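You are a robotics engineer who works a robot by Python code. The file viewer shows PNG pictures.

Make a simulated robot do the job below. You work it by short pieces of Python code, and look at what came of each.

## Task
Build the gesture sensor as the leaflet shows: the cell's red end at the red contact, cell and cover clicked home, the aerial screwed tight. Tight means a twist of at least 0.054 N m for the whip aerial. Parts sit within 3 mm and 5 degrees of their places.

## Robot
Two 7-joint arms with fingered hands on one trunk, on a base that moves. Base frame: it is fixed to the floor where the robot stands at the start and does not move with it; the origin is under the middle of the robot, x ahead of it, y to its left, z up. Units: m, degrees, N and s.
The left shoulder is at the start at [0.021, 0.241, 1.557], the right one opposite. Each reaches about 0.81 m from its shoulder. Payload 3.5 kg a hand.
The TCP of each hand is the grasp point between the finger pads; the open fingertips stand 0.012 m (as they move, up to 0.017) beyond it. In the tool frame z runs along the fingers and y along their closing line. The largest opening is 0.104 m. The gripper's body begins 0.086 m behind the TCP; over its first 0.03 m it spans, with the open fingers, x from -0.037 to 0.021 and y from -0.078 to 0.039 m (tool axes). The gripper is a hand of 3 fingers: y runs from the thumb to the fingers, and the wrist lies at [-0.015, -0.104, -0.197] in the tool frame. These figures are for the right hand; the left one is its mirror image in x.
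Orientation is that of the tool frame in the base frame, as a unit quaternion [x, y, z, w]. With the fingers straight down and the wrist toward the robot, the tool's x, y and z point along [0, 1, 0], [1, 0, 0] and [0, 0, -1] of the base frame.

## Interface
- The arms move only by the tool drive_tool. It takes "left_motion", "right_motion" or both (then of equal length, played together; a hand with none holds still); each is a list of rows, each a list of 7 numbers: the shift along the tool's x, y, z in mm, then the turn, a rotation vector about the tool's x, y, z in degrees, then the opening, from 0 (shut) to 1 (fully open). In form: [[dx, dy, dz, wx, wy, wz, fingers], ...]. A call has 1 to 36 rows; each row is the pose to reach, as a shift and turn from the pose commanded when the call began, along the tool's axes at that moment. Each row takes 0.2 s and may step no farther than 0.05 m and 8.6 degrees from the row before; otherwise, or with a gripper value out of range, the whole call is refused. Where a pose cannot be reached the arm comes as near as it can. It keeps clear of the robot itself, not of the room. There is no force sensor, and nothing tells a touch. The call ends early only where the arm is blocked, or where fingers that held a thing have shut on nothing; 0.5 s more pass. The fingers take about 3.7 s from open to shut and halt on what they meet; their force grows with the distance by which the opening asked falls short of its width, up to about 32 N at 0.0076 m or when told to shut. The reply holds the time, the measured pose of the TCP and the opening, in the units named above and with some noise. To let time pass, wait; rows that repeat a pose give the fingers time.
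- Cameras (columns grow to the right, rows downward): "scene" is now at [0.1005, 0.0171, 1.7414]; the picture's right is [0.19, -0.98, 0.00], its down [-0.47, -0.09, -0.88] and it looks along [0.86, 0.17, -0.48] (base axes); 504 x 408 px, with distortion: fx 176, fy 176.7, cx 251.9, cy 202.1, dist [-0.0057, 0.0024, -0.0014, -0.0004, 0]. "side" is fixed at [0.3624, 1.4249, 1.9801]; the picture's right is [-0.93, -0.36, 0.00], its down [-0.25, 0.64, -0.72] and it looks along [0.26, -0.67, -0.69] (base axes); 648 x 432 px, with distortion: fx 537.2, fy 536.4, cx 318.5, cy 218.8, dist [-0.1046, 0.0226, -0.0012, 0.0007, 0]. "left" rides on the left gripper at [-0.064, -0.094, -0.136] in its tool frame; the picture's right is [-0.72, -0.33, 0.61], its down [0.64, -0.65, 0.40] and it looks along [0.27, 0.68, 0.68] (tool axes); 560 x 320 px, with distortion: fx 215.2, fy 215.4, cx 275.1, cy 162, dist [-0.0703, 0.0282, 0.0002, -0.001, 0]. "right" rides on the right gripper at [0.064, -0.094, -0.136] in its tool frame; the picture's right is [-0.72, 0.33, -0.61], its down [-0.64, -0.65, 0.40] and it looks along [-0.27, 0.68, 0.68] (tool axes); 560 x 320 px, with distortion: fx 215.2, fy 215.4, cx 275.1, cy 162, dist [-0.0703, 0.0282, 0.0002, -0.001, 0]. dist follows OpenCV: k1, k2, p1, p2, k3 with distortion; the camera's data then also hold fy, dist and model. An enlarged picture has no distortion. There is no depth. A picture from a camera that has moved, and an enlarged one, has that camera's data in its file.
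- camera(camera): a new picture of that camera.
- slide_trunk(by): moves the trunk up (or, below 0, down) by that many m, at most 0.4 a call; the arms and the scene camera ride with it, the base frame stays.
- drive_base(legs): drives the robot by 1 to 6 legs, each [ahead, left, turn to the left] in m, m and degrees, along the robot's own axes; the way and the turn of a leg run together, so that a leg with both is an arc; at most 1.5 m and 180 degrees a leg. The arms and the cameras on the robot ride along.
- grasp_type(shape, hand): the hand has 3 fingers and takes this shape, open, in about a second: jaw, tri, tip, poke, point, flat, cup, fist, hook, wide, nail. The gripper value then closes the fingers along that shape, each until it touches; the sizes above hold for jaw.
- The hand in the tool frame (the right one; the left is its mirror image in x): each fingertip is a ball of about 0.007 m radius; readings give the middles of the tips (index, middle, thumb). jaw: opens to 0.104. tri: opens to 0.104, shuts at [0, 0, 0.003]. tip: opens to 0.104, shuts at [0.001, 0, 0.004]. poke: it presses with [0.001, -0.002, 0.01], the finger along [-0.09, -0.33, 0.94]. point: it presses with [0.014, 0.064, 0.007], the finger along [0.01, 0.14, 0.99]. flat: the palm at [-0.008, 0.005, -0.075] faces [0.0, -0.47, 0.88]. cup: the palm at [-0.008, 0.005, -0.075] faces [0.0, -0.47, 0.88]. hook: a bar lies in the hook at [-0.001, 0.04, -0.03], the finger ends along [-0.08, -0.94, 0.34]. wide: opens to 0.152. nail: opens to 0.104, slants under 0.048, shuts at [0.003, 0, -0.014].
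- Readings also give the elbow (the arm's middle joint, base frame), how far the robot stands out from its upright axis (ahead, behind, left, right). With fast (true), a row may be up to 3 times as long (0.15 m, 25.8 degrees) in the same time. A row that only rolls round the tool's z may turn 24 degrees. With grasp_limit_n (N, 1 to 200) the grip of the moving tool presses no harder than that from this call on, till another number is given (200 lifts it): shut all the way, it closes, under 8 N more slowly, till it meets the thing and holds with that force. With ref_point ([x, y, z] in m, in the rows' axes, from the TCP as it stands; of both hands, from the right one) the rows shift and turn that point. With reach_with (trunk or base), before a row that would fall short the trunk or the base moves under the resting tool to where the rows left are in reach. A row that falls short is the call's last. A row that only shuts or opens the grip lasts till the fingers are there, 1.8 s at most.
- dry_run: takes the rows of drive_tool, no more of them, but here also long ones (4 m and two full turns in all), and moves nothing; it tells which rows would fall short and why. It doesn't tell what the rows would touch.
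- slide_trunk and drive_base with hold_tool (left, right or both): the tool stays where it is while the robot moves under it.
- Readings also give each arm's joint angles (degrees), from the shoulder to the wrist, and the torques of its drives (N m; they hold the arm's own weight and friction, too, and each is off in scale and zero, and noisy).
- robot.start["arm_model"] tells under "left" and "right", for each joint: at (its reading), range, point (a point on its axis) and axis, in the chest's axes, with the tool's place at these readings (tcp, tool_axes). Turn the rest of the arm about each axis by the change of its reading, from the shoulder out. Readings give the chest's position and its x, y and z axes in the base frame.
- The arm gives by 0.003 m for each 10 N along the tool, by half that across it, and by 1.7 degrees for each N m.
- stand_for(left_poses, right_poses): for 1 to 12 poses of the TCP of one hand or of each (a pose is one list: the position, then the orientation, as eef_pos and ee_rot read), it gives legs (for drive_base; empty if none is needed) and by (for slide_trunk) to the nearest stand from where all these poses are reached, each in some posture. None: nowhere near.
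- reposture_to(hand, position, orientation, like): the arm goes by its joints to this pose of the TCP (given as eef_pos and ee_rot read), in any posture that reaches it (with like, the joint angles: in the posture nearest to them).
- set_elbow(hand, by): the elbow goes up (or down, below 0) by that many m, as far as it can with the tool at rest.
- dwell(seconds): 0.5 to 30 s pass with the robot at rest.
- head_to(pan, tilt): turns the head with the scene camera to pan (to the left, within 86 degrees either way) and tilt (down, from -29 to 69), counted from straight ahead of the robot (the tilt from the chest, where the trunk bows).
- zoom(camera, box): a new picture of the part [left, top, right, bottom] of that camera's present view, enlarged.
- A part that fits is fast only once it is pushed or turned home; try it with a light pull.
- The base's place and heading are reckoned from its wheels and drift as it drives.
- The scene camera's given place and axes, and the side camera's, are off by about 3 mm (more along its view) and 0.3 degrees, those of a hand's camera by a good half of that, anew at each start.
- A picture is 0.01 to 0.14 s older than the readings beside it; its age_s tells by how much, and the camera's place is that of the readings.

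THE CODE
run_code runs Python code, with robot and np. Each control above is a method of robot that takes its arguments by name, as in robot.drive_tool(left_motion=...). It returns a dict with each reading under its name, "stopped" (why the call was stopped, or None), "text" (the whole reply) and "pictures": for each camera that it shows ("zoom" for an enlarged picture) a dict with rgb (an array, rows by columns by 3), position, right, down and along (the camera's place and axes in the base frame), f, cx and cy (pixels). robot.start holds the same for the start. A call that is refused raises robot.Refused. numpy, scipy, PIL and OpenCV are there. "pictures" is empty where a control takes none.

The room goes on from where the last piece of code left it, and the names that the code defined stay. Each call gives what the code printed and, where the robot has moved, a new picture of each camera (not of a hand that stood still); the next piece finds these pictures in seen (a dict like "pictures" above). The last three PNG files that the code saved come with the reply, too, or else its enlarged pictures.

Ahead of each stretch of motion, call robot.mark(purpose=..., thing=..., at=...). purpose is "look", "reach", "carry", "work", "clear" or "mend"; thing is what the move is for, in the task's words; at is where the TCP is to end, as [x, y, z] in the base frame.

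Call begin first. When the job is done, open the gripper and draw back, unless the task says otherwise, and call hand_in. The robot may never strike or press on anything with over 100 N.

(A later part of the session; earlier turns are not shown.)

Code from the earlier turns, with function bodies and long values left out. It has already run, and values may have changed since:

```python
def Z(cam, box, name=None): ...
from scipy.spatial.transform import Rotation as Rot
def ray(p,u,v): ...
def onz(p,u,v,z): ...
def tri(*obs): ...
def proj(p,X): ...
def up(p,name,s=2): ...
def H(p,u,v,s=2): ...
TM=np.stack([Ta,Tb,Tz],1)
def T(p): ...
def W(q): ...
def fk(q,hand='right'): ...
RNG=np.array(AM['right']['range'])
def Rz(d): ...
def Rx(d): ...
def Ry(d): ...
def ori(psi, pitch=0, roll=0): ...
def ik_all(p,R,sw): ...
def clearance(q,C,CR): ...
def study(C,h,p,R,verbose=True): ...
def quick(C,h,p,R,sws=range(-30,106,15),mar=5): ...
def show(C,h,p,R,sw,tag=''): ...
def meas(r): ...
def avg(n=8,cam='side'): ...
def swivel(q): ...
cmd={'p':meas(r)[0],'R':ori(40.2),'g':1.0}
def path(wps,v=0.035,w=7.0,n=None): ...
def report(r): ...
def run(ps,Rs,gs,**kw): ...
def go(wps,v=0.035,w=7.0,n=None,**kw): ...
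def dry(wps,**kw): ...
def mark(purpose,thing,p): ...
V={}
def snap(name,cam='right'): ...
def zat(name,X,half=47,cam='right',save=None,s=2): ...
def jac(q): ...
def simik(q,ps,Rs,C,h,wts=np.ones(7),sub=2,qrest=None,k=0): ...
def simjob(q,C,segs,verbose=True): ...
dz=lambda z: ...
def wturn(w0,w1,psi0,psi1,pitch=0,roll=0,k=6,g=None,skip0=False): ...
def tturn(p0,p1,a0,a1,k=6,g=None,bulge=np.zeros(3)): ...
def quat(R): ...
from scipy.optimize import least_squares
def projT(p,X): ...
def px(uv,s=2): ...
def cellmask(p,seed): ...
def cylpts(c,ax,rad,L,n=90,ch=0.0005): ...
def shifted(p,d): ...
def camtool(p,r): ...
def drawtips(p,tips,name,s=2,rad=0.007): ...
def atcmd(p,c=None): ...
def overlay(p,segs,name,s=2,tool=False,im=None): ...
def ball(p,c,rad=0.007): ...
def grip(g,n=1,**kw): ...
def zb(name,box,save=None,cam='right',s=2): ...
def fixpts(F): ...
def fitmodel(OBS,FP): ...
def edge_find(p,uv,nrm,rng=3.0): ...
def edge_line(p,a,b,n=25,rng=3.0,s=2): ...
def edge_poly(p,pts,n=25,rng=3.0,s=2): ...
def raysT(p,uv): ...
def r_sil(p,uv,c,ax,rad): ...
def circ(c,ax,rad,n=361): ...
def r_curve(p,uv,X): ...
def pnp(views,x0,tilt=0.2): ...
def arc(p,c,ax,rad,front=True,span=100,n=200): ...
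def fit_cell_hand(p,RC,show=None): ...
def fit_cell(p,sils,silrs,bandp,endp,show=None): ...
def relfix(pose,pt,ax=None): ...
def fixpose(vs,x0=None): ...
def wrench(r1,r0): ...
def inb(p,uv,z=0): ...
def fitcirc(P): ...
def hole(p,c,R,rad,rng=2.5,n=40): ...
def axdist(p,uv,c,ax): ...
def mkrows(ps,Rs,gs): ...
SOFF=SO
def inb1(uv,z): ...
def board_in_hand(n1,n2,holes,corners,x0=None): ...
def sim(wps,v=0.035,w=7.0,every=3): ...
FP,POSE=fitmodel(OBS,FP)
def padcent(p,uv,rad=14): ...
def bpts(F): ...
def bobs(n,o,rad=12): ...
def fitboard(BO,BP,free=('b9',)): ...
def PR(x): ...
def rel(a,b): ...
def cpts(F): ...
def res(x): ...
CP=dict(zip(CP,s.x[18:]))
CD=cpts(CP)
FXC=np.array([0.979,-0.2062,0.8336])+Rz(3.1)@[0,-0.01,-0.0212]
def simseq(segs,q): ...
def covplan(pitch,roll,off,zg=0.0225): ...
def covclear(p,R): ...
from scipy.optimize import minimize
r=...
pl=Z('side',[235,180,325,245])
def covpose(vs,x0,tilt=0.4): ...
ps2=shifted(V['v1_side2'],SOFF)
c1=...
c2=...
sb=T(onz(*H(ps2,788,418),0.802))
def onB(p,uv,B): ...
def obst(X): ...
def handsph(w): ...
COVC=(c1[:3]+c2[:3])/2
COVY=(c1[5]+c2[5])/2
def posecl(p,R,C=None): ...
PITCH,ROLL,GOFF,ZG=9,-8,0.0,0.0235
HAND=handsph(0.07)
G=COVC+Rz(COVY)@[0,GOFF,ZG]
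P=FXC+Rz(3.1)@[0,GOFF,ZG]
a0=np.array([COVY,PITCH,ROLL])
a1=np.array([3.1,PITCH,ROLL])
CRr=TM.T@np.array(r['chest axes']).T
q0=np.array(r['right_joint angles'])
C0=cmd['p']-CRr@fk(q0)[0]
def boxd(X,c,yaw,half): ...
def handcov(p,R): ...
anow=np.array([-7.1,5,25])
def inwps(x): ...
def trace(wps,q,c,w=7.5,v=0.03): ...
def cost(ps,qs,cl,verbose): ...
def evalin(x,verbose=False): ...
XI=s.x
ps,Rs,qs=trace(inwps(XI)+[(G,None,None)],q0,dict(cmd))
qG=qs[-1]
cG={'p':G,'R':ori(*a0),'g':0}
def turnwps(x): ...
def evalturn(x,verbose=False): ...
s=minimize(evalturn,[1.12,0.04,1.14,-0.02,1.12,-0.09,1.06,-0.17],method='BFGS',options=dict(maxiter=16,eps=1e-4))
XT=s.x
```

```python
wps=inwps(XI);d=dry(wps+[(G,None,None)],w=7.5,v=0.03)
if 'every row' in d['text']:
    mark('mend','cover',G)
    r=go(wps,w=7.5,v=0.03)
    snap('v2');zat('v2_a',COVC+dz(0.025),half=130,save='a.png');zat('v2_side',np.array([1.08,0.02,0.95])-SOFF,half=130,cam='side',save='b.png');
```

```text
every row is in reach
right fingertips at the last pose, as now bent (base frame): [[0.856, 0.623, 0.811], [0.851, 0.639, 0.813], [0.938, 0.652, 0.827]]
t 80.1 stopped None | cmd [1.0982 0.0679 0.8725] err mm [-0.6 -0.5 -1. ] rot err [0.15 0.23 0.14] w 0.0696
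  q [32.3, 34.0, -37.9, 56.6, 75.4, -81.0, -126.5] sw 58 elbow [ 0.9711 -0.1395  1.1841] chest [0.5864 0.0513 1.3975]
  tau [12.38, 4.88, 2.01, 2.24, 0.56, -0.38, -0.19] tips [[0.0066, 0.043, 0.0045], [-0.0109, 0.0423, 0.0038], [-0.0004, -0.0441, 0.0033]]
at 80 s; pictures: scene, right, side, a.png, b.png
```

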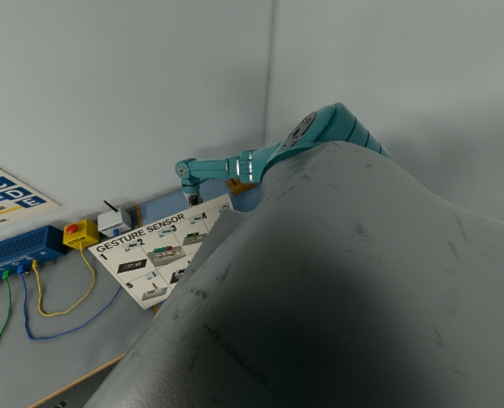

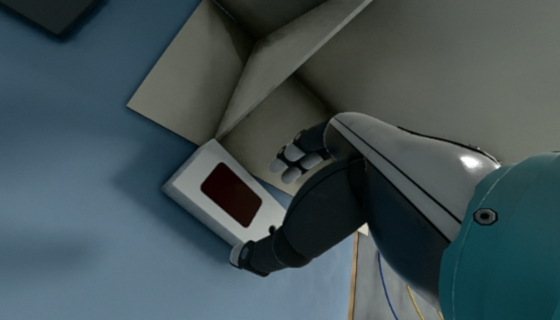

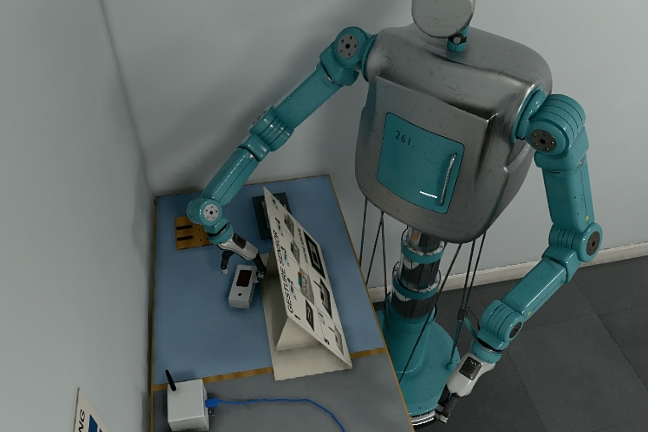

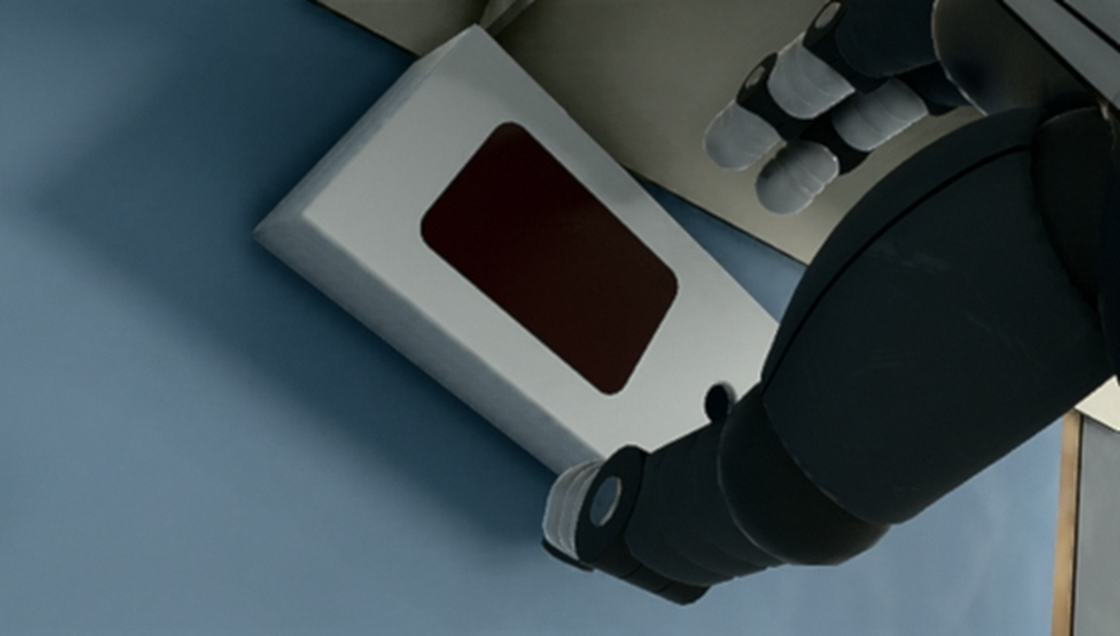

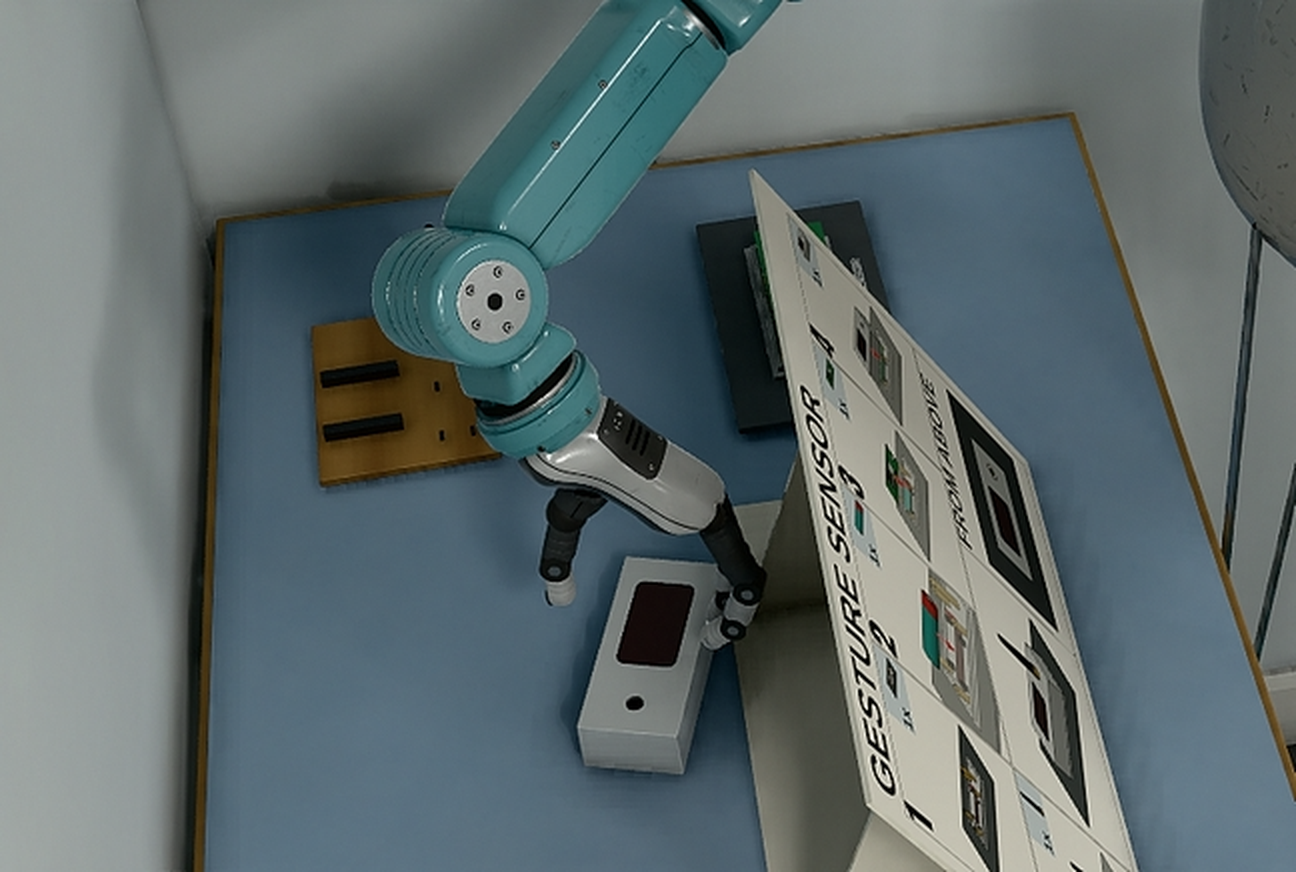

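```python
def cR(x): return Rot.from_rotvec([x[3],x[4],0],degrees=True).as_matrix()@Rz(x[5])
def toplane(p,uv,x,z):
    o,d=raysT(p,uv);R=cR(x);o=R.T@(o-x[:3]);d=d@R;return o+d*((z-o[2])/d[:,2])[:,None]
pv=atcmd(V['v1_b'])
for nm,a,b in (('xm',(510,211),(670,328)),('xp',(350,353),(530,495)),('yh',(345,303),(455,208)),('yw',(680,378),(588,488))):
    X=toplane(pv,edge_line(pv,a,b),c1,CP['h']);print(nm,X.mean(0)*1000,X.std(0)*1000)
for nm,a,b in (('xm',(460,355),(413,530)),('xp',(633,370),(587,548)),('yh',(435,568),(555,577)),('yw',(495,327),(610,337))):
    X=toplane(ps2,edge_line(ps2,a,b),c2,CP['h']);print(nm,X.mean(0)*1000,X.std(0)*1000)
c3=covpose([(atcmd(V['v2_a']),{'tpw':(476,23),'tmw':(303,217),'bmw':(251,235),'hole':(720,403)})],c1)
```

```text
xm [-17.0535  14.2697  34.6489] [ 0.0301 12.8508  0.    ]
xp [16.8645 14.4474 34.6489] [ 0.027  13.0884  0.    ]
yh [  0.2783 -16.407   34.6489] [6.9823 0.0216 0.    ]
yw [ 0.3705 43.5695 34.6489] [6.6688 0.034  0.    ]
xm [-17.3607  14.7848  34.6489] [ 0.0423 13.2009  0.    ]
xp [16.8217 14.2926 34.6489] [ 0.0335 13.4107  0.    ]
yh [  0.667  -15.7944  34.6489] [6.9812 0.0449 0.    ]
yw [-0.7423 44.6456 34.6489] [6.8947 0.0675 0.    ]
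cover [  1.0952   0.0683   0.8012  -0.6892   0.0598 164.1387] 0.6086330727712873
at 80 s; pictures: none, as the robot has not moved
```

```python
G=np.array([1.0965,0.0683,0.8255]);a0=np.array([163.9,PITCH,ROLL])
sim([(G,ori(*a0),0.66)],v=0.012,every=9)
mark('reach','cover',G)
r=go([(G,ori(*a0),0.66)],v=0.012)
if not r['stopped']:
    r=grip(0,1,grasp_limit_n=20)
snap('v3');zat('v3_a',COVC+dz(0.025),half=150,save='a.png');zat('v3_side',np.array([1.08,0.02,0.95])-SOFF,half=130,cam='side',save='b.png');
```

```text
0 [1.098  0.0679 0.8686] [  32   34  -38   56   75  -81 -127] sw 58 [0.208 0.16  0.037]
5 [1.0965 0.0683 0.8255] [  35   27  -39   39   74  -76 -137] sw 56 [0.226 0.162 0.015]
min [0.2081 0.1602 0.0152]
t 81.8 stopped None | cmd [1.0965 0.0683 0.8255] err mm [-0.3  0.4 -0.9] rot err [-0.16 -0.26 -0.21] w 0.0674
  q [35.2, 27.0, -39.1, 39.6, 73.7, -75.8, -136.5] sw 56 elbow [ 0.9626 -0.1046  1.1805] chest [0.5864 0.0511 1.3975]
  tau [12.24, 4.3, 1.0, 2.24, 0.52, -0.3, -0.14] tips [[0.0057, 0.0412, 0.0039], [-0.0118, 0.0408, 0.0038], [0.0005, -0.0433, 0.0026]]
t 83.3 stopped None | cmd [1.0965 0.0683 0.8255] err mm [-0.4  0.1 -0.7] rot err [-0.16 -0.26 -0.21] w 0.0497
  q [35.2, 27.1, -39.1, 39.6, 73.7, -75.9, -136.4] sw 56 elbow [ 0.9645 -0.1058  1.1794] chest [0.5863 0.0511 1.3975]
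  tau [12.36, 3.84, 1.18, 1.77, 0.45, -0.22, -0.16] tips [[0.0062, 0.0323, 0.0039], [-0.0112, 0.0319, 0.0039], [-0.0005, -0.0336, 0.0033]]
at 83 s; pictures: scene, right, side, a.png, b.png
```

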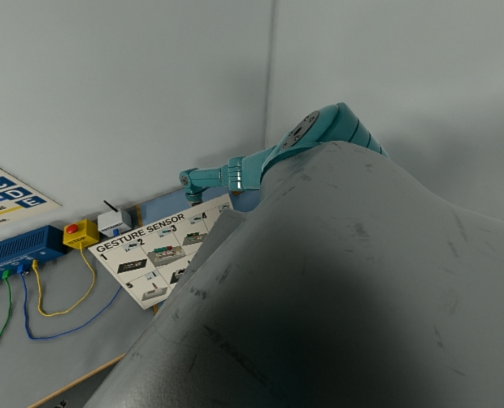

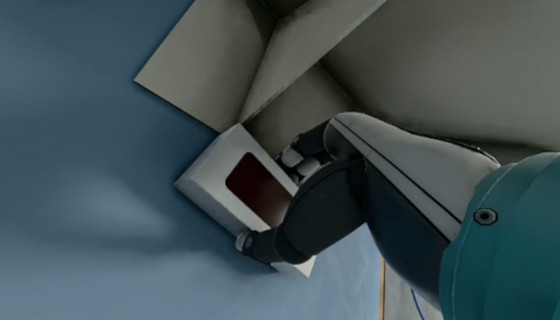

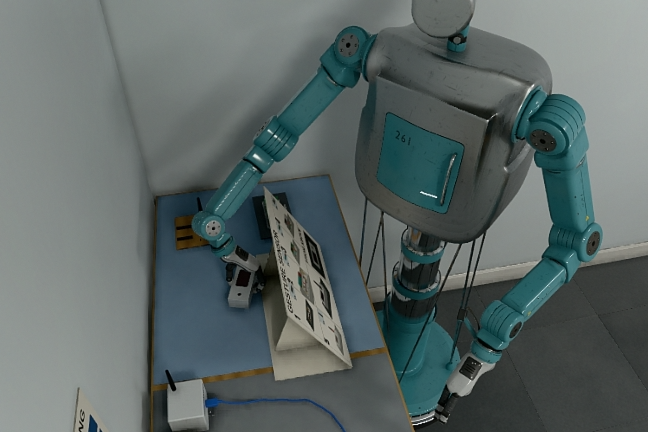

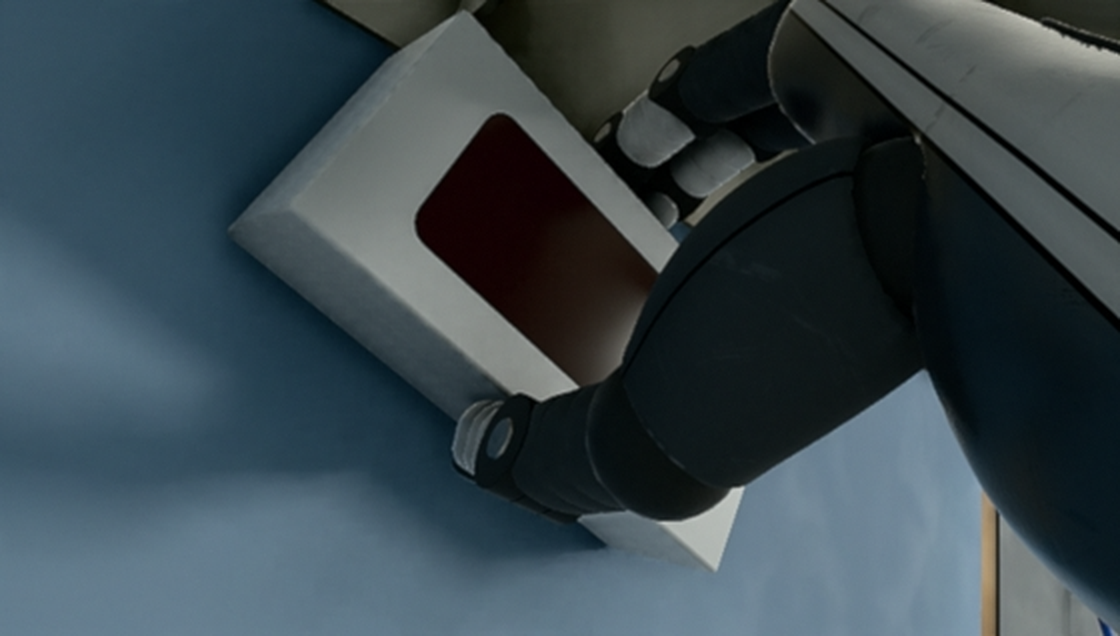

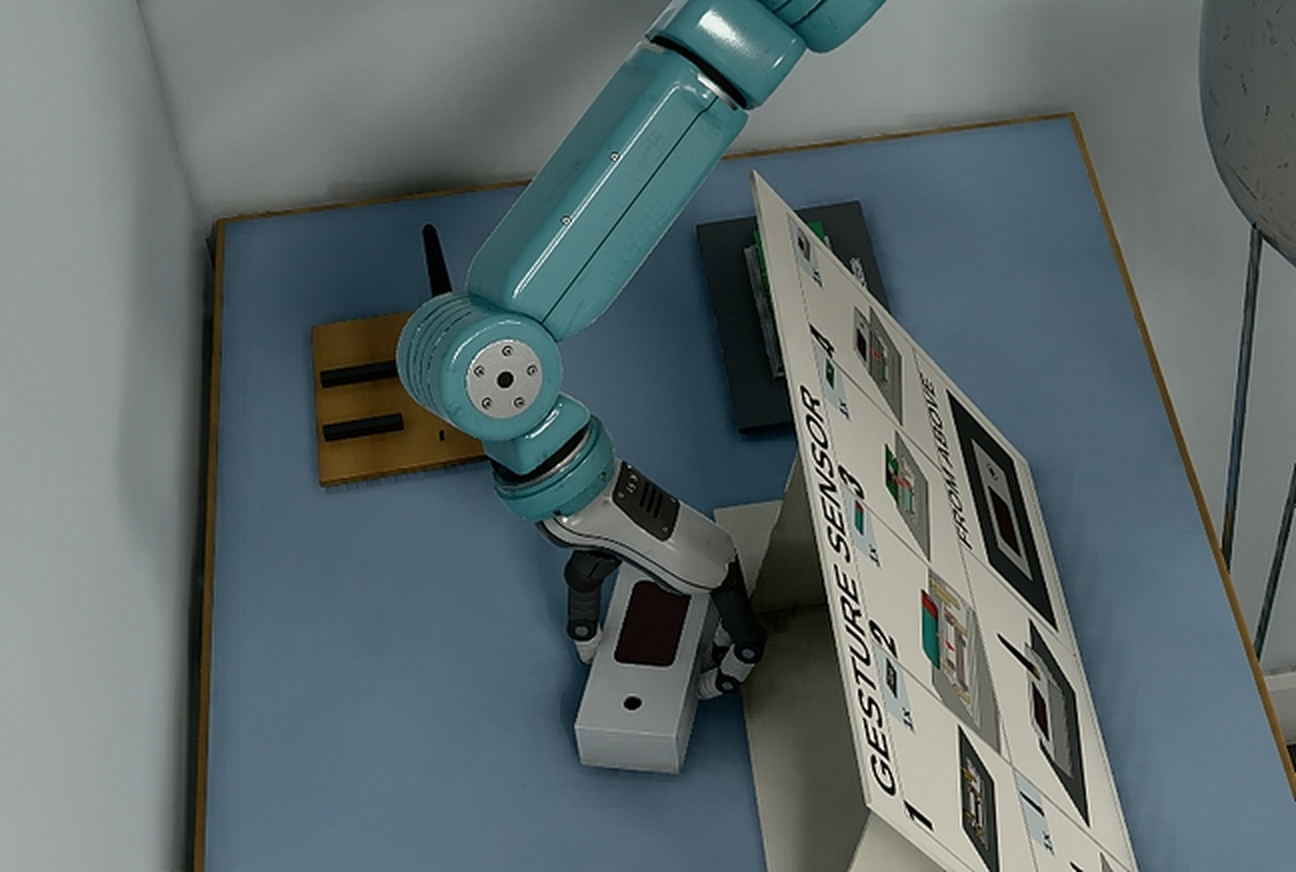

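```python
c4=covpose([(atcmd(V['v3_a']),{'tpw':(465,8),'tmw':(291,208),'bmw':(227,234),'tmh':(717,574)})],c3)
COVC=c4[:3].copy();COVY=c4[5]
cp=cmd['R'].T@(COVC-cmd['p']);cRh=cmd['R'].T@Rz(COVY)
Rt=Rz(3.1)@cRh.T;FXC=np.array([0.9799,-0.2063,0.8336])+Rz(3.1)@[0,-0.01,-0.0212];P=FXC-Rt@cp;a1=np.array([a0[0]-COVY+3.1,PITCH,ROLL]);print(P,a1)
qG=np.array(r['right_joint angles']);C0=cmd['p']-CRr@fk(qG)[0];cG=dict(cmd)
covT=np.array([cp+cRh@np.array([sx*0.028,y,z]) for sx in (1,0,-1) for y in np.linspace(-0.062,0.062,7) for z in (0,0.035)])
evalturn(XT,True)
ps,Rs,gs=path(turnwps(XT),w=7.0,v=0.028)
ps=np.vstack([[G+dz(0.003)],ps]);Rs=np.concatenate([[cmd['R']],Rs]);gs=np.zeros(len(ps));print(len(ps),ps[-7:])
mark('carry','cover',P)
k=len(ps)-6
r=run(ps[:k],Rs[:k],gs[:k])
CB=[165,110,330,290]
snap('v4');zb('v4_a',CB,'a.png');
```

```text
cover [  1.0972   0.0679   0.8024  -0.1244  -0.1282 164.1311] 0.38218064274201446
[ 0.9812 -0.2165  0.8355] [ 2.8689  9.     -8.    ]
0 [1.0965 0.0683 0.8372] [  34   29  -39   45   74  -77 -134] 57 [227. 162.  20.  36. 193.]
2 [1.1022 0.0568 0.8478] [  29   33  -35   53   76  -75 -122] 58 [201. 163.  28.  38. 187.]
4 [1.1133 0.0265 0.852 ] [  23   39  -30   60   78  -69 -111] 61 [163. 165.  37.  31. 162.]
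6 [1.1113 0.0048 0.8568] [ 14  43 -25  69  78 -62 -96] 64 [125. 184.  40.  34. 140.]
8 [ 1.1034 -0.0148  0.8611] [  5  46 -21  79  75 -54 -78] 69 [ 90. 210.  42.  36. 121.]
10 [ 1.0944 -0.0333  0.8654] [ -4  49 -17  87  68 -46 -59] 73 [ 62. 238.  47.  37. 109.]
12 [ 1.0851 -0.0499  0.8705] [-12  49 -12  94  55 -43 -36] 74 [ 42. 252.  36.  38. 106.]
14 [ 1.0743 -0.0663  0.8754] [-20  45  -4 101  41 -45 -17] 70 [ 31. 249.  29.  41.  98.]
16 [ 1.0617 -0.0855  0.8796] [-26  38   4 106  29 -49  -2] 63 [ 31. 250.  30.  51.  79.]
18 [ 1.0469 -0.1075  0.8834] [-30  30  10 111  18 -55   9] 56 [ 38. 256.  36.  63.  54.]
20 [ 1.0275 -0.1373  0.8851] [-34  22  15 115  11 -58  18] 51 [ 46. 271.  46.  62.  37.]
22 [ 0.9986 -0.1863  0.8854] [-41  16  22 117   8 -57  24] 56 [ 43. 298.  76.  81.  37.]
24 [ 0.9812 -0.2165  0.8855] [-45  13  25 118   8 -56  26] 61 [ 41. 316.  98. 103.  37.]
28 [[ 1.0434 -0.1126  0.8839]
 [ 1.0348 -0.1258  0.8849]
 [ 1.0246 -0.1421  0.8851]
 [ 1.0119 -0.1634  0.8853]
 [ 0.9973 -0.1886  0.8854]
 [ 0.9867 -0.207   0.8855]
 [ 0.9812 -0.2165  0.8855]]
t 88.7 stopped None | cmd [ 1.0434 -0.1126  0.8839] err mm [-0.   0.8 -1. ] rot err [-0.1   0.2  -0.09] w 0.0484
  q [-30.5, 28.1, 10.4, 111.8, 16.2, -56.2, 11.8] sw 55 elbow [ 0.7588 -0.3101  1.1538] chest [0.5865 0.0511 1.3973]
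  tau [2.94, 5.17, 1.85, 4.29, -0.03, 0.34, -0.08] tips [[0.0062, 0.0323, 0.0039], [-0.0112, 0.0319, 0.0039], [-0.0005, -0.0336, 0.0033]]
at 89 s; pictures: scene, right, side, a.png
```

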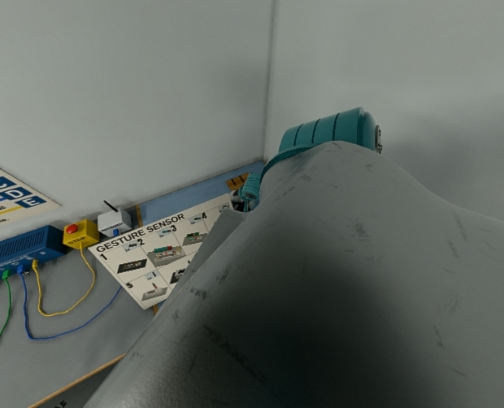

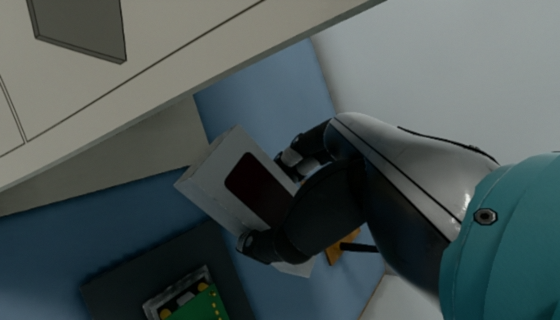

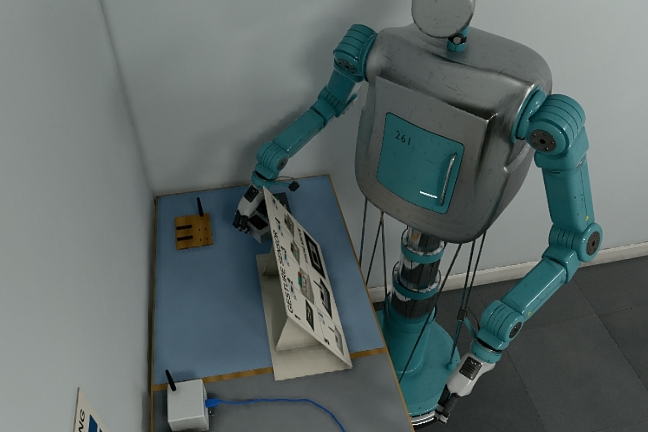

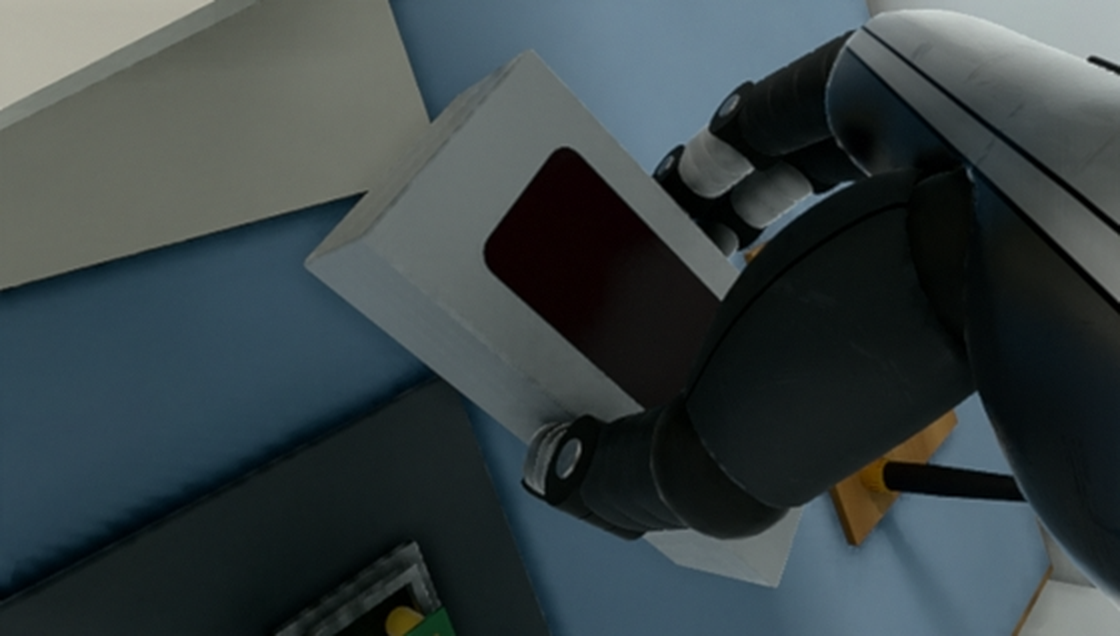

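```python
c5=covpose([(atcmd(V['v4_a']),{'tpw':(531,47),'tmw':(366,234),'bmw':(303,266),'tmh':(777,588),'bmh':(677,565)})],np.r_[cmd['p']-dz(0.024),0,0,35],tilt=20)
cp=cmd['R'].T@(c5[:3]-cmd['p']);cRh=cmd['R'].T@cR(c5)
Rt=Rz(3.1)@cRh.T;P=FXC-Rt@cp;print(P,Rot.from_matrix(Rt@ori(*a1).T).as_rotvec(degrees=True))
if abs(c5[3])<3 and abs(c5[4])<3:
    wps=[(np.r_[ps[k+1][:2],P[2]+0.051],Rs[k+1],None),(P+dz(0.05),Rt,None)]
    sim(wps,v=0.025,every=2)
    r=go(wps,v=0.025)
    snap('v5');zb('v5_a',[165,115,300,200],'a.png')
    zat('v5_b',FXC+Rz(3.1)@[-0.015,0.05,0.005],half=55,save='b.png');zb('v5_c',[215,235,335,305],'c.png')
```

```text
cover [ 1.0424 -0.1131  0.86   -1.1824  1.3179 31.5709] 0.29644593748729847
[ 0.9809 -0.2166  0.8364] [ 0.4102 -1.7224  0.0683]
0 [ 1.0406 -0.1169  0.8847] [-31  27  11 113  15 -56  13] sw 54 [0.039 0.26  0.039]
2 [ 1.0252 -0.1411  0.8874] [-35  22  16 116  10 -59  19] sw 52 [0.044 0.273 0.049]
4 [ 1.0043 -0.1758  0.8873] [-40  17  20 118   7 -57  23] sw 55 [0.041 0.293 0.072]
6 [ 0.985  -0.2093  0.8866] [-45  13  24 119   6 -54  26] sw 60 [0.041 0.312 0.096]
7 [ 0.9809 -0.2166  0.8864] [-46  12  25 119   6 -53  27] sw 62 [0.041 0.317 0.101]
min [0.0387 0.2602 0.039 ]
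t 90.8 stopped None | cmd [ 0.9809 -0.2166  0.8864] err mm [-2.2  0.  -1. ] rot err [-0.18  0.31 -0.  ] w 0.0485
  q [-45.8, 11.9, 25.5, 118.6, 6.8, -53.5, 26.4] sw 61 elbow [ 0.6531 -0.3026  1.18  ] chest [0.5864 0.0512 1.3973]
  tau [-1.32, 3.53, 1.85, 3.29, 0.09, 0.45, -0.14] tips [[0.0062, 0.0323, 0.0039], [-0.0112, 0.0319, 0.0039], [0.0012, -0.0342, 0.0029]]
at 91 s; pictures: scene, right, side, a.png, b.png, c.png
```

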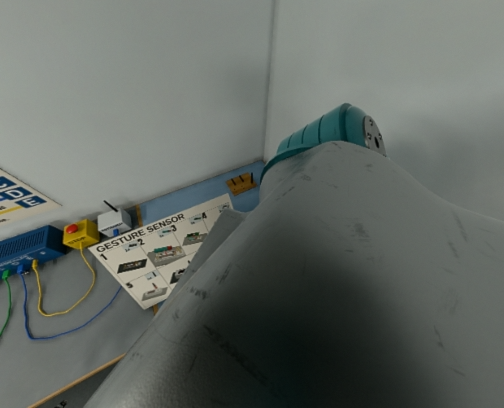

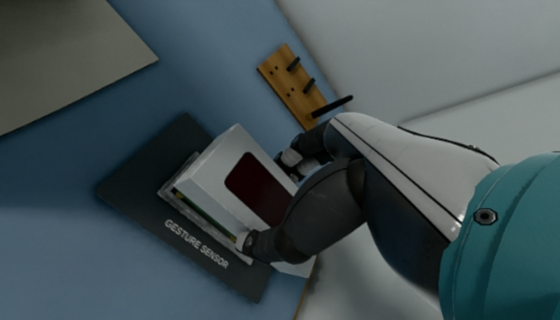

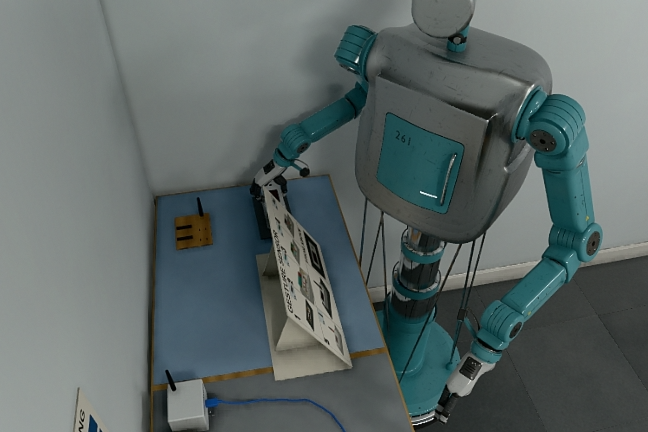

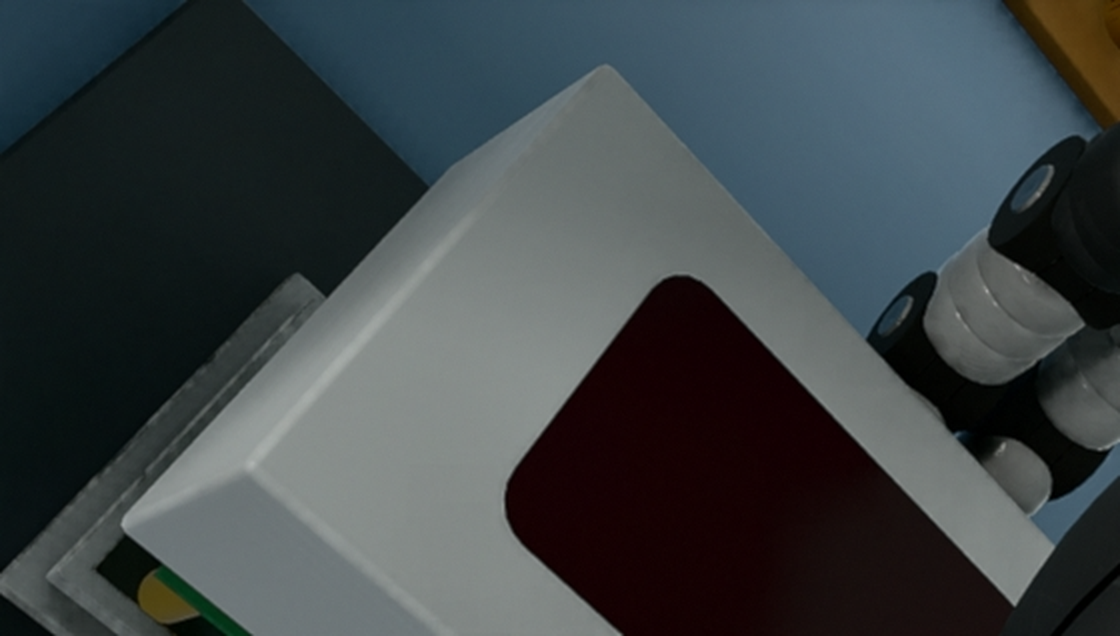

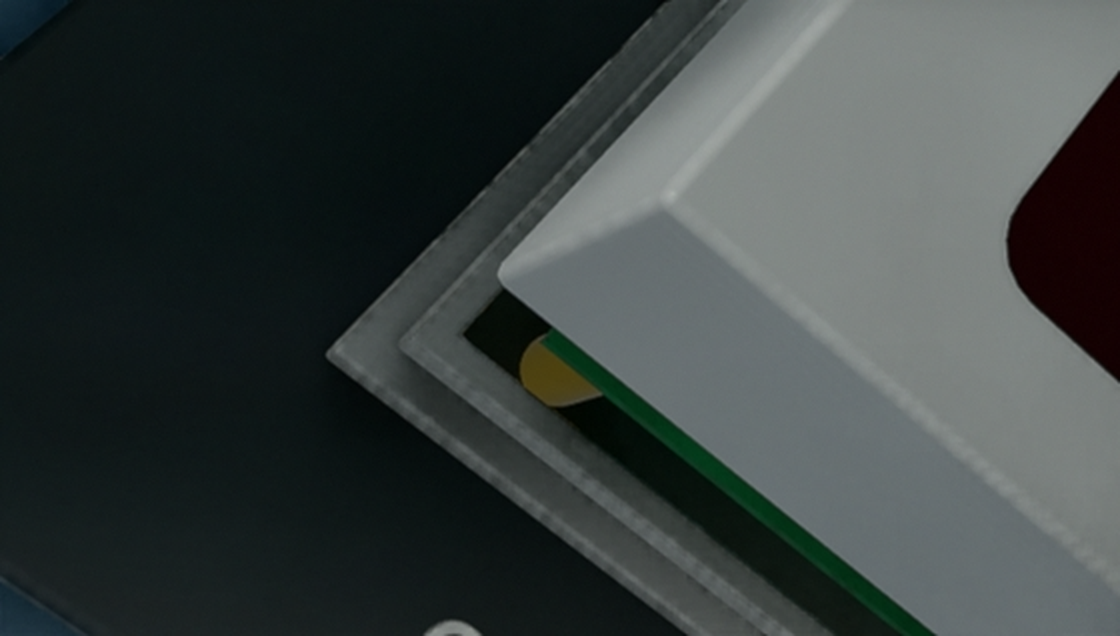

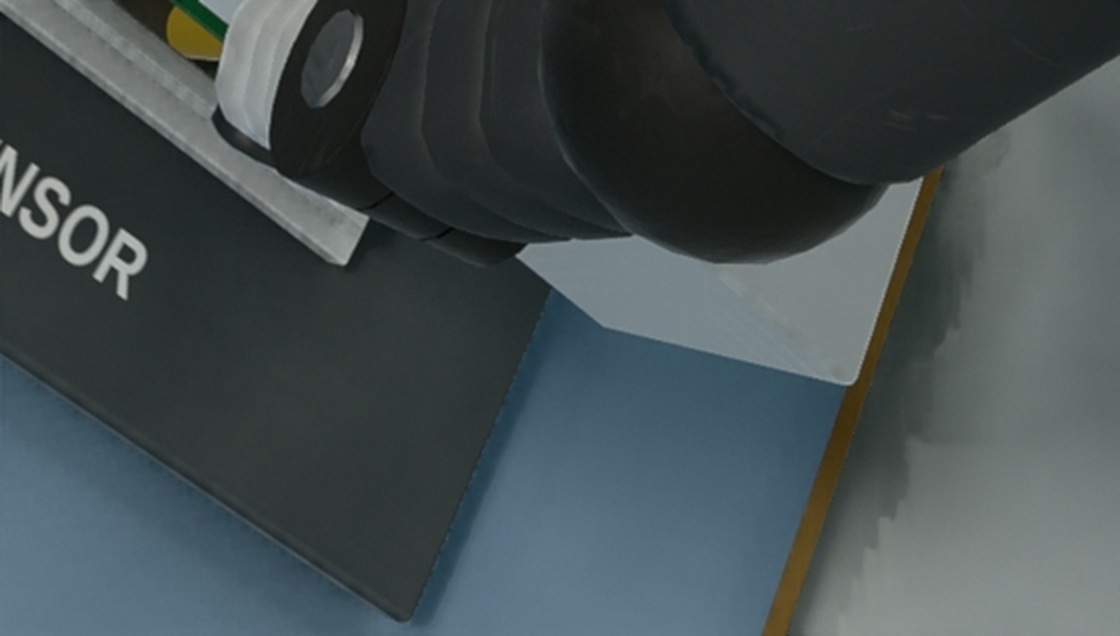

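```python
CP=dict(w=0.02795,l=0.06205,h=0.0349,hy=-0.0421);CD=cpts(CP)
def covfit(vs,lines,x0):
    Ls=[(p,edge_line(p,a,b),k) for p,k,a,b in lines];WN={'xm':(0,-0.0171),'xp':(0,0.0171),'yw':(1,0.0441)}
    def res(x):
        R=cR(x);out=[(projT(p,np.array([CD[k] for k in o])@R.T+x[:3])-px(list(o.values()))).ravel() for p,o in vs]
        for p,uv,k in Ls: out.append((toplane(p,uv,x,CP['h']+0.0002)[:,WN[k][0]]-WN[k][1])*p['f']/0.16*0.25)
        return np.concatenate(out)
    s=least_squares(res,x0,x_scale='jac',loss='soft_l1');print('cover',s.x,np.round(s.fun[:14],1),[round(float(s.fun[len(s.fun)-25*(len(Ls)-i):][:25].mean()*4),2) for i in range(len(Ls))]);return s.x
pa_=atcmd(V['v5_a']);pc_=atcmd(V['v5_c'])
c6=covfit([(pa_,{'tpw':(607,61),'bpw':(452,165),'tmw':(250,466),'bmw':(118,525)}),(pc_,{'bmh':(602,326),'tmh':(855,387)})],[(pa_,'xp',(720,298),(1000,590)),(pa_,'yw',(650,292),(520,468)),(pa_,'xm',(530,548),(612,624))],np.r_[cmd['p']-dz(0.024),0,0,3])
f6=fixpose([('v5_a',{'fl_fl':(297,271),'ri_nl':(95,569)}),('v5_b',{'fl_nl':(324,355),'ro_nl':(399,343),'ri_nl':(461,334),'pb_nl':(552,371)}),('v5_c',{'fl_nr':(348,266),'pb_nr':(190,30),'pl_nr':(411,623)})],POSE['b9'])
def relcov(f,c):
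    pf,Rf=PR(f);return (Rf.T@(c[:3]-pf)-[0,-0.01005,-0.0212])*1000,Rot.from_matrix(Rf.T@cR(c)).as_rotvec(degrees=True)
print(relcov(f6,c6))
```

```text
cover [ 0.9811 -0.2165  0.8619  0.0285 -0.9559  3.0815] [ 1.1 -0.6  0.5  0.  -1.9 -0.2 -0.5  0.4  0.7  0.1 -0.3 -0.7  0.2  0.2] [0.8, 0.54, -0.56]
fix [ 0.9808 -0.2062  0.8353  0.0829 -0.1321  3.2023] rms 1.3087420225803903
(array([-0.2726, -0.2085, 47.7379]), array([-0.1033, -0.8218, -0.1202]))
at 91 s; pictures: none, as the robot has not moved
```

```python
cp=cmd['R'].T@(c6[:3]-cmd['p']);cRh=cmd['R'].T@cR(c6)
Rt=Rot.from_rotvec([0.1,-0.25,0],degrees=True).as_matrix()@Rz(3.17)@cRh.T
seatC=np.array([0.9805,-0.2062,0.8345])+Rz(3.17)@[0,-0.01005,-0.0212];P=seatC-Rt@cp;print(P)
r=go([(P+dz(0.0085),Rt,None)],v=0.008);rfree=r
snap('v6');zb('v6_a',[165,115,300,200],'a.png')
zat('v6_b',FXC+Rz(3.1)@[-0.02,0.045,0.0],half=55,save='b.png');zb('v6_c',[215,235,335,305],'c.png');
```

```text
[ 0.9811 -0.2164  0.8378]
t 93.3 stopped None | cmd [ 0.9811 -0.2164  0.8463] err mm [ 1.3 -0.  -1.4] rot err [-0.03  0.13 -0.14] w 0.0485
  q [-42.6, 12.7, 22.3, 109.5, 4.7, -47.7, 27.9] sw 62 elbow [ 0.6637 -0.298   1.1676] chest [0.5864 0.0511 1.3977]
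  tau [-1.01, 3.87, 1.95, 3.3, 0.08, 0.5, -0.15] tips [[0.0062, 0.0323, 0.0039], [-0.0112, 0.0319, 0.0039], [-0.0001, -0.0334, 0.0028]]
at 93 s; pictures: scene, right, side, a.png, b.png, c.png
```

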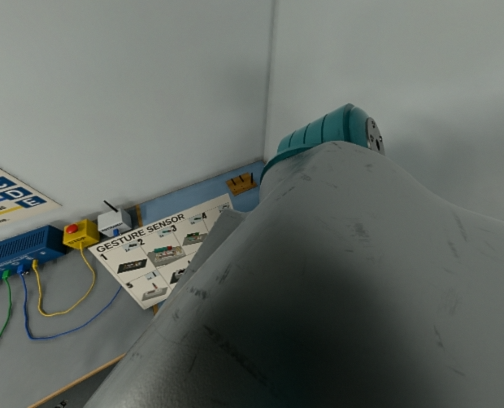

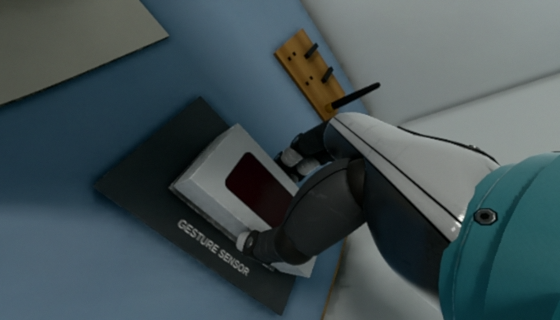

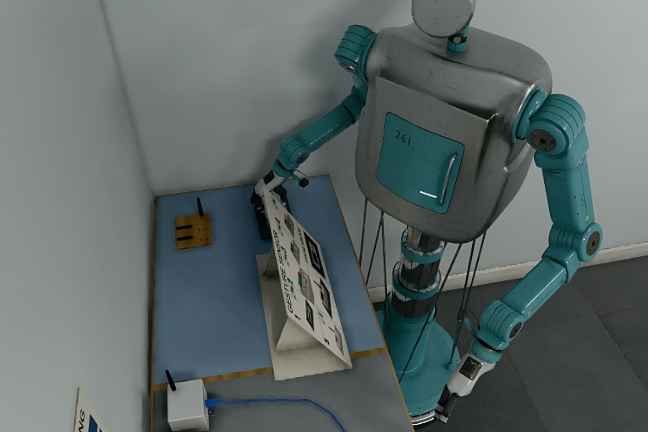

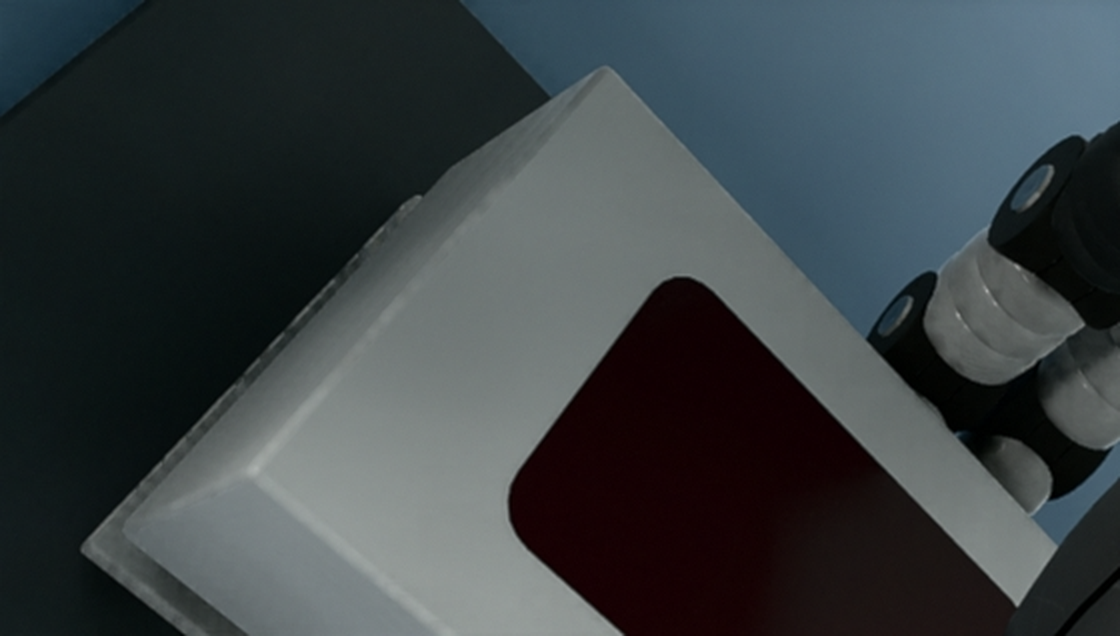

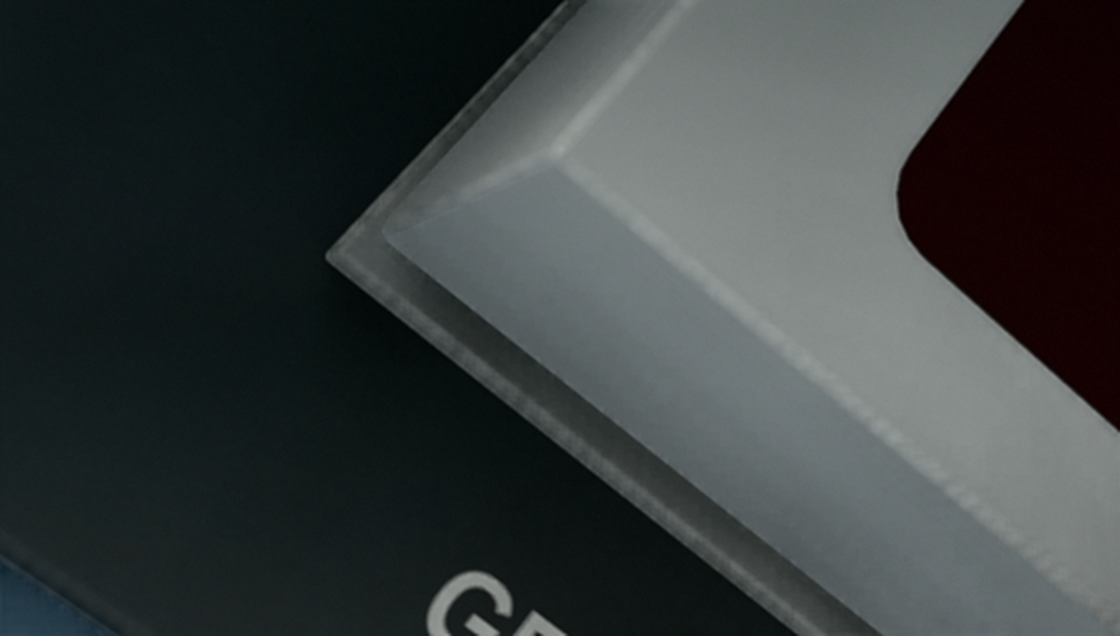

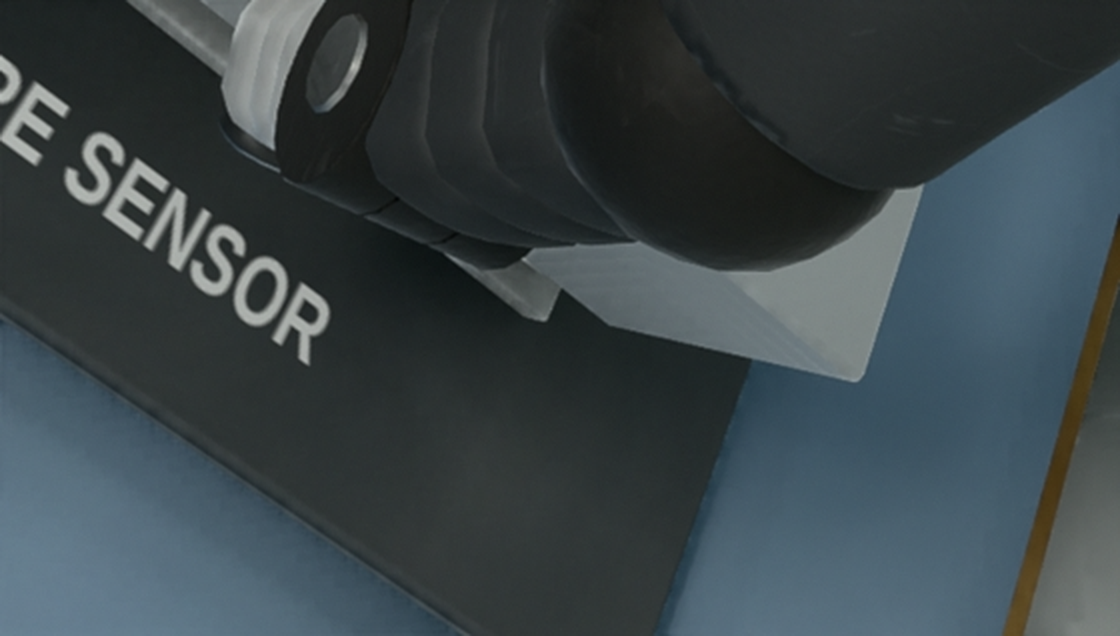

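```python
pa_=atcmd(V['v6_a']);pc_=atcmd(V['v6_c'])
c7=covfit([(pa_,{'tpw':(607,62),'bpw':(453,166),'tmw':(253,470),'bmw':(121,528)}),(pc_,{'bmh':(609,324),'tmh':(861,384)})],[(pa_,'xp',(720,298),(1000,590)),(pa_,'yw',(652,294),(522,472)),(pa_,'xm',(533,551),(614,626))],c6-[0,0,0.04,0,0,0])
f7=fixpose([('v6_a',{'fl_fl':(416,192),'fl_nl':(78,550)}),('v6_b',{'fl_nl':(322,257)}),('v6_c',{'fl_nr':(547,322)})],POSE['b9'])
print(relcov(f7,c7))
for p,uv,k,c in ((pa_,(416,192),'bpw',c7),(pa_,(78,550),'bmw',c7),(pc_,(547,322),'bmh',c7)):
    print(k,[(toplane(p,px([uv]),c,z)[0]-CD[k])*1000 for z in (-0.007,-0.009)])
```

```text
cover [ 0.9813 -0.2165  0.8219 -0.0247 -0.3071  3.4356] [ 1.3 -0.5  0.4  0.3 -2.  -0.2 -0.5  0.7  0.3  0.  -0.2 -0.5  0.1  0.1] [0.44, 0.35, -0.5]
fix [ 0.9789 -0.206   0.8345 -0.2094 -1.278   3.3858] rms 0.546868467375749
(array([ 1.4786, -0.5171,  8.5312]), array([0.2047, 0.9658, 0.0494]))
bpw [array([-1.8953,  0.384 , -7.    ]), array([-0.7142,  0.1553, -9.    ])]
bmw [array([-2.0599,  0.7892, -7.    ]), array([-1.5383,  0.5652, -9.    ])]
bmh [array([-1.9364,  2.1247, -7.    ]), array([-1.4134,  0.4567, -9.    ])]
at 93 s; pictures: none, as the robot has not moved
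```

```python
P2=P+[-0.001,0.0004,0]
mark('work','cover',P2)
zs=(0.0075,0.006,0.004,0.002,0.0,-0.0015,-0.003,-0.0045)
r=run([P2+dz(z) for z in zs],[Rt]*len(zs),[0]*len(zs),grasp_limit_n=28);print(wrench(r,rfree))
zb('v7_a',[165,115,300,200],'a.png')
zat('v7_b',FXC+Rz(3.1)@[-0.02,0.045,0.0],half=55,save='b.png');zb('v7_c',[215,235,335,305],'c.png');
```

```text
t 95.2 stopped None | cmd [ 0.9801 -0.216   0.8333] err mm [ 0.1 -0.3  3.2] rot err [-0.07 -0.02 -0.13] w 0.0461
  q [-41.6, 12.3, 21.9, 107.1, 3.9, -46.1, 27.8] sw 62 elbow [ 0.6637 -0.2937  1.1647] chest [0.5857 0.0509 1.3985]
  tau [-0.64, 1.89, 0.46, 1.43, 0.3, 0.35, -0.09] tips [[0.0062, 0.0323, 0.0039], [-0.0112, 0.0319, 0.0039], [0.0002, -0.0333, 0.0027]]
(array([-1.6698, -0.8699,  9.0431]), array([ 0.3478, -0.9464, -0.0775,  0.0739, -0.0913, -0.0129,  0.0339]))
at 95 s; pictures: scene, right, side, a.png, b.png, c.png
```

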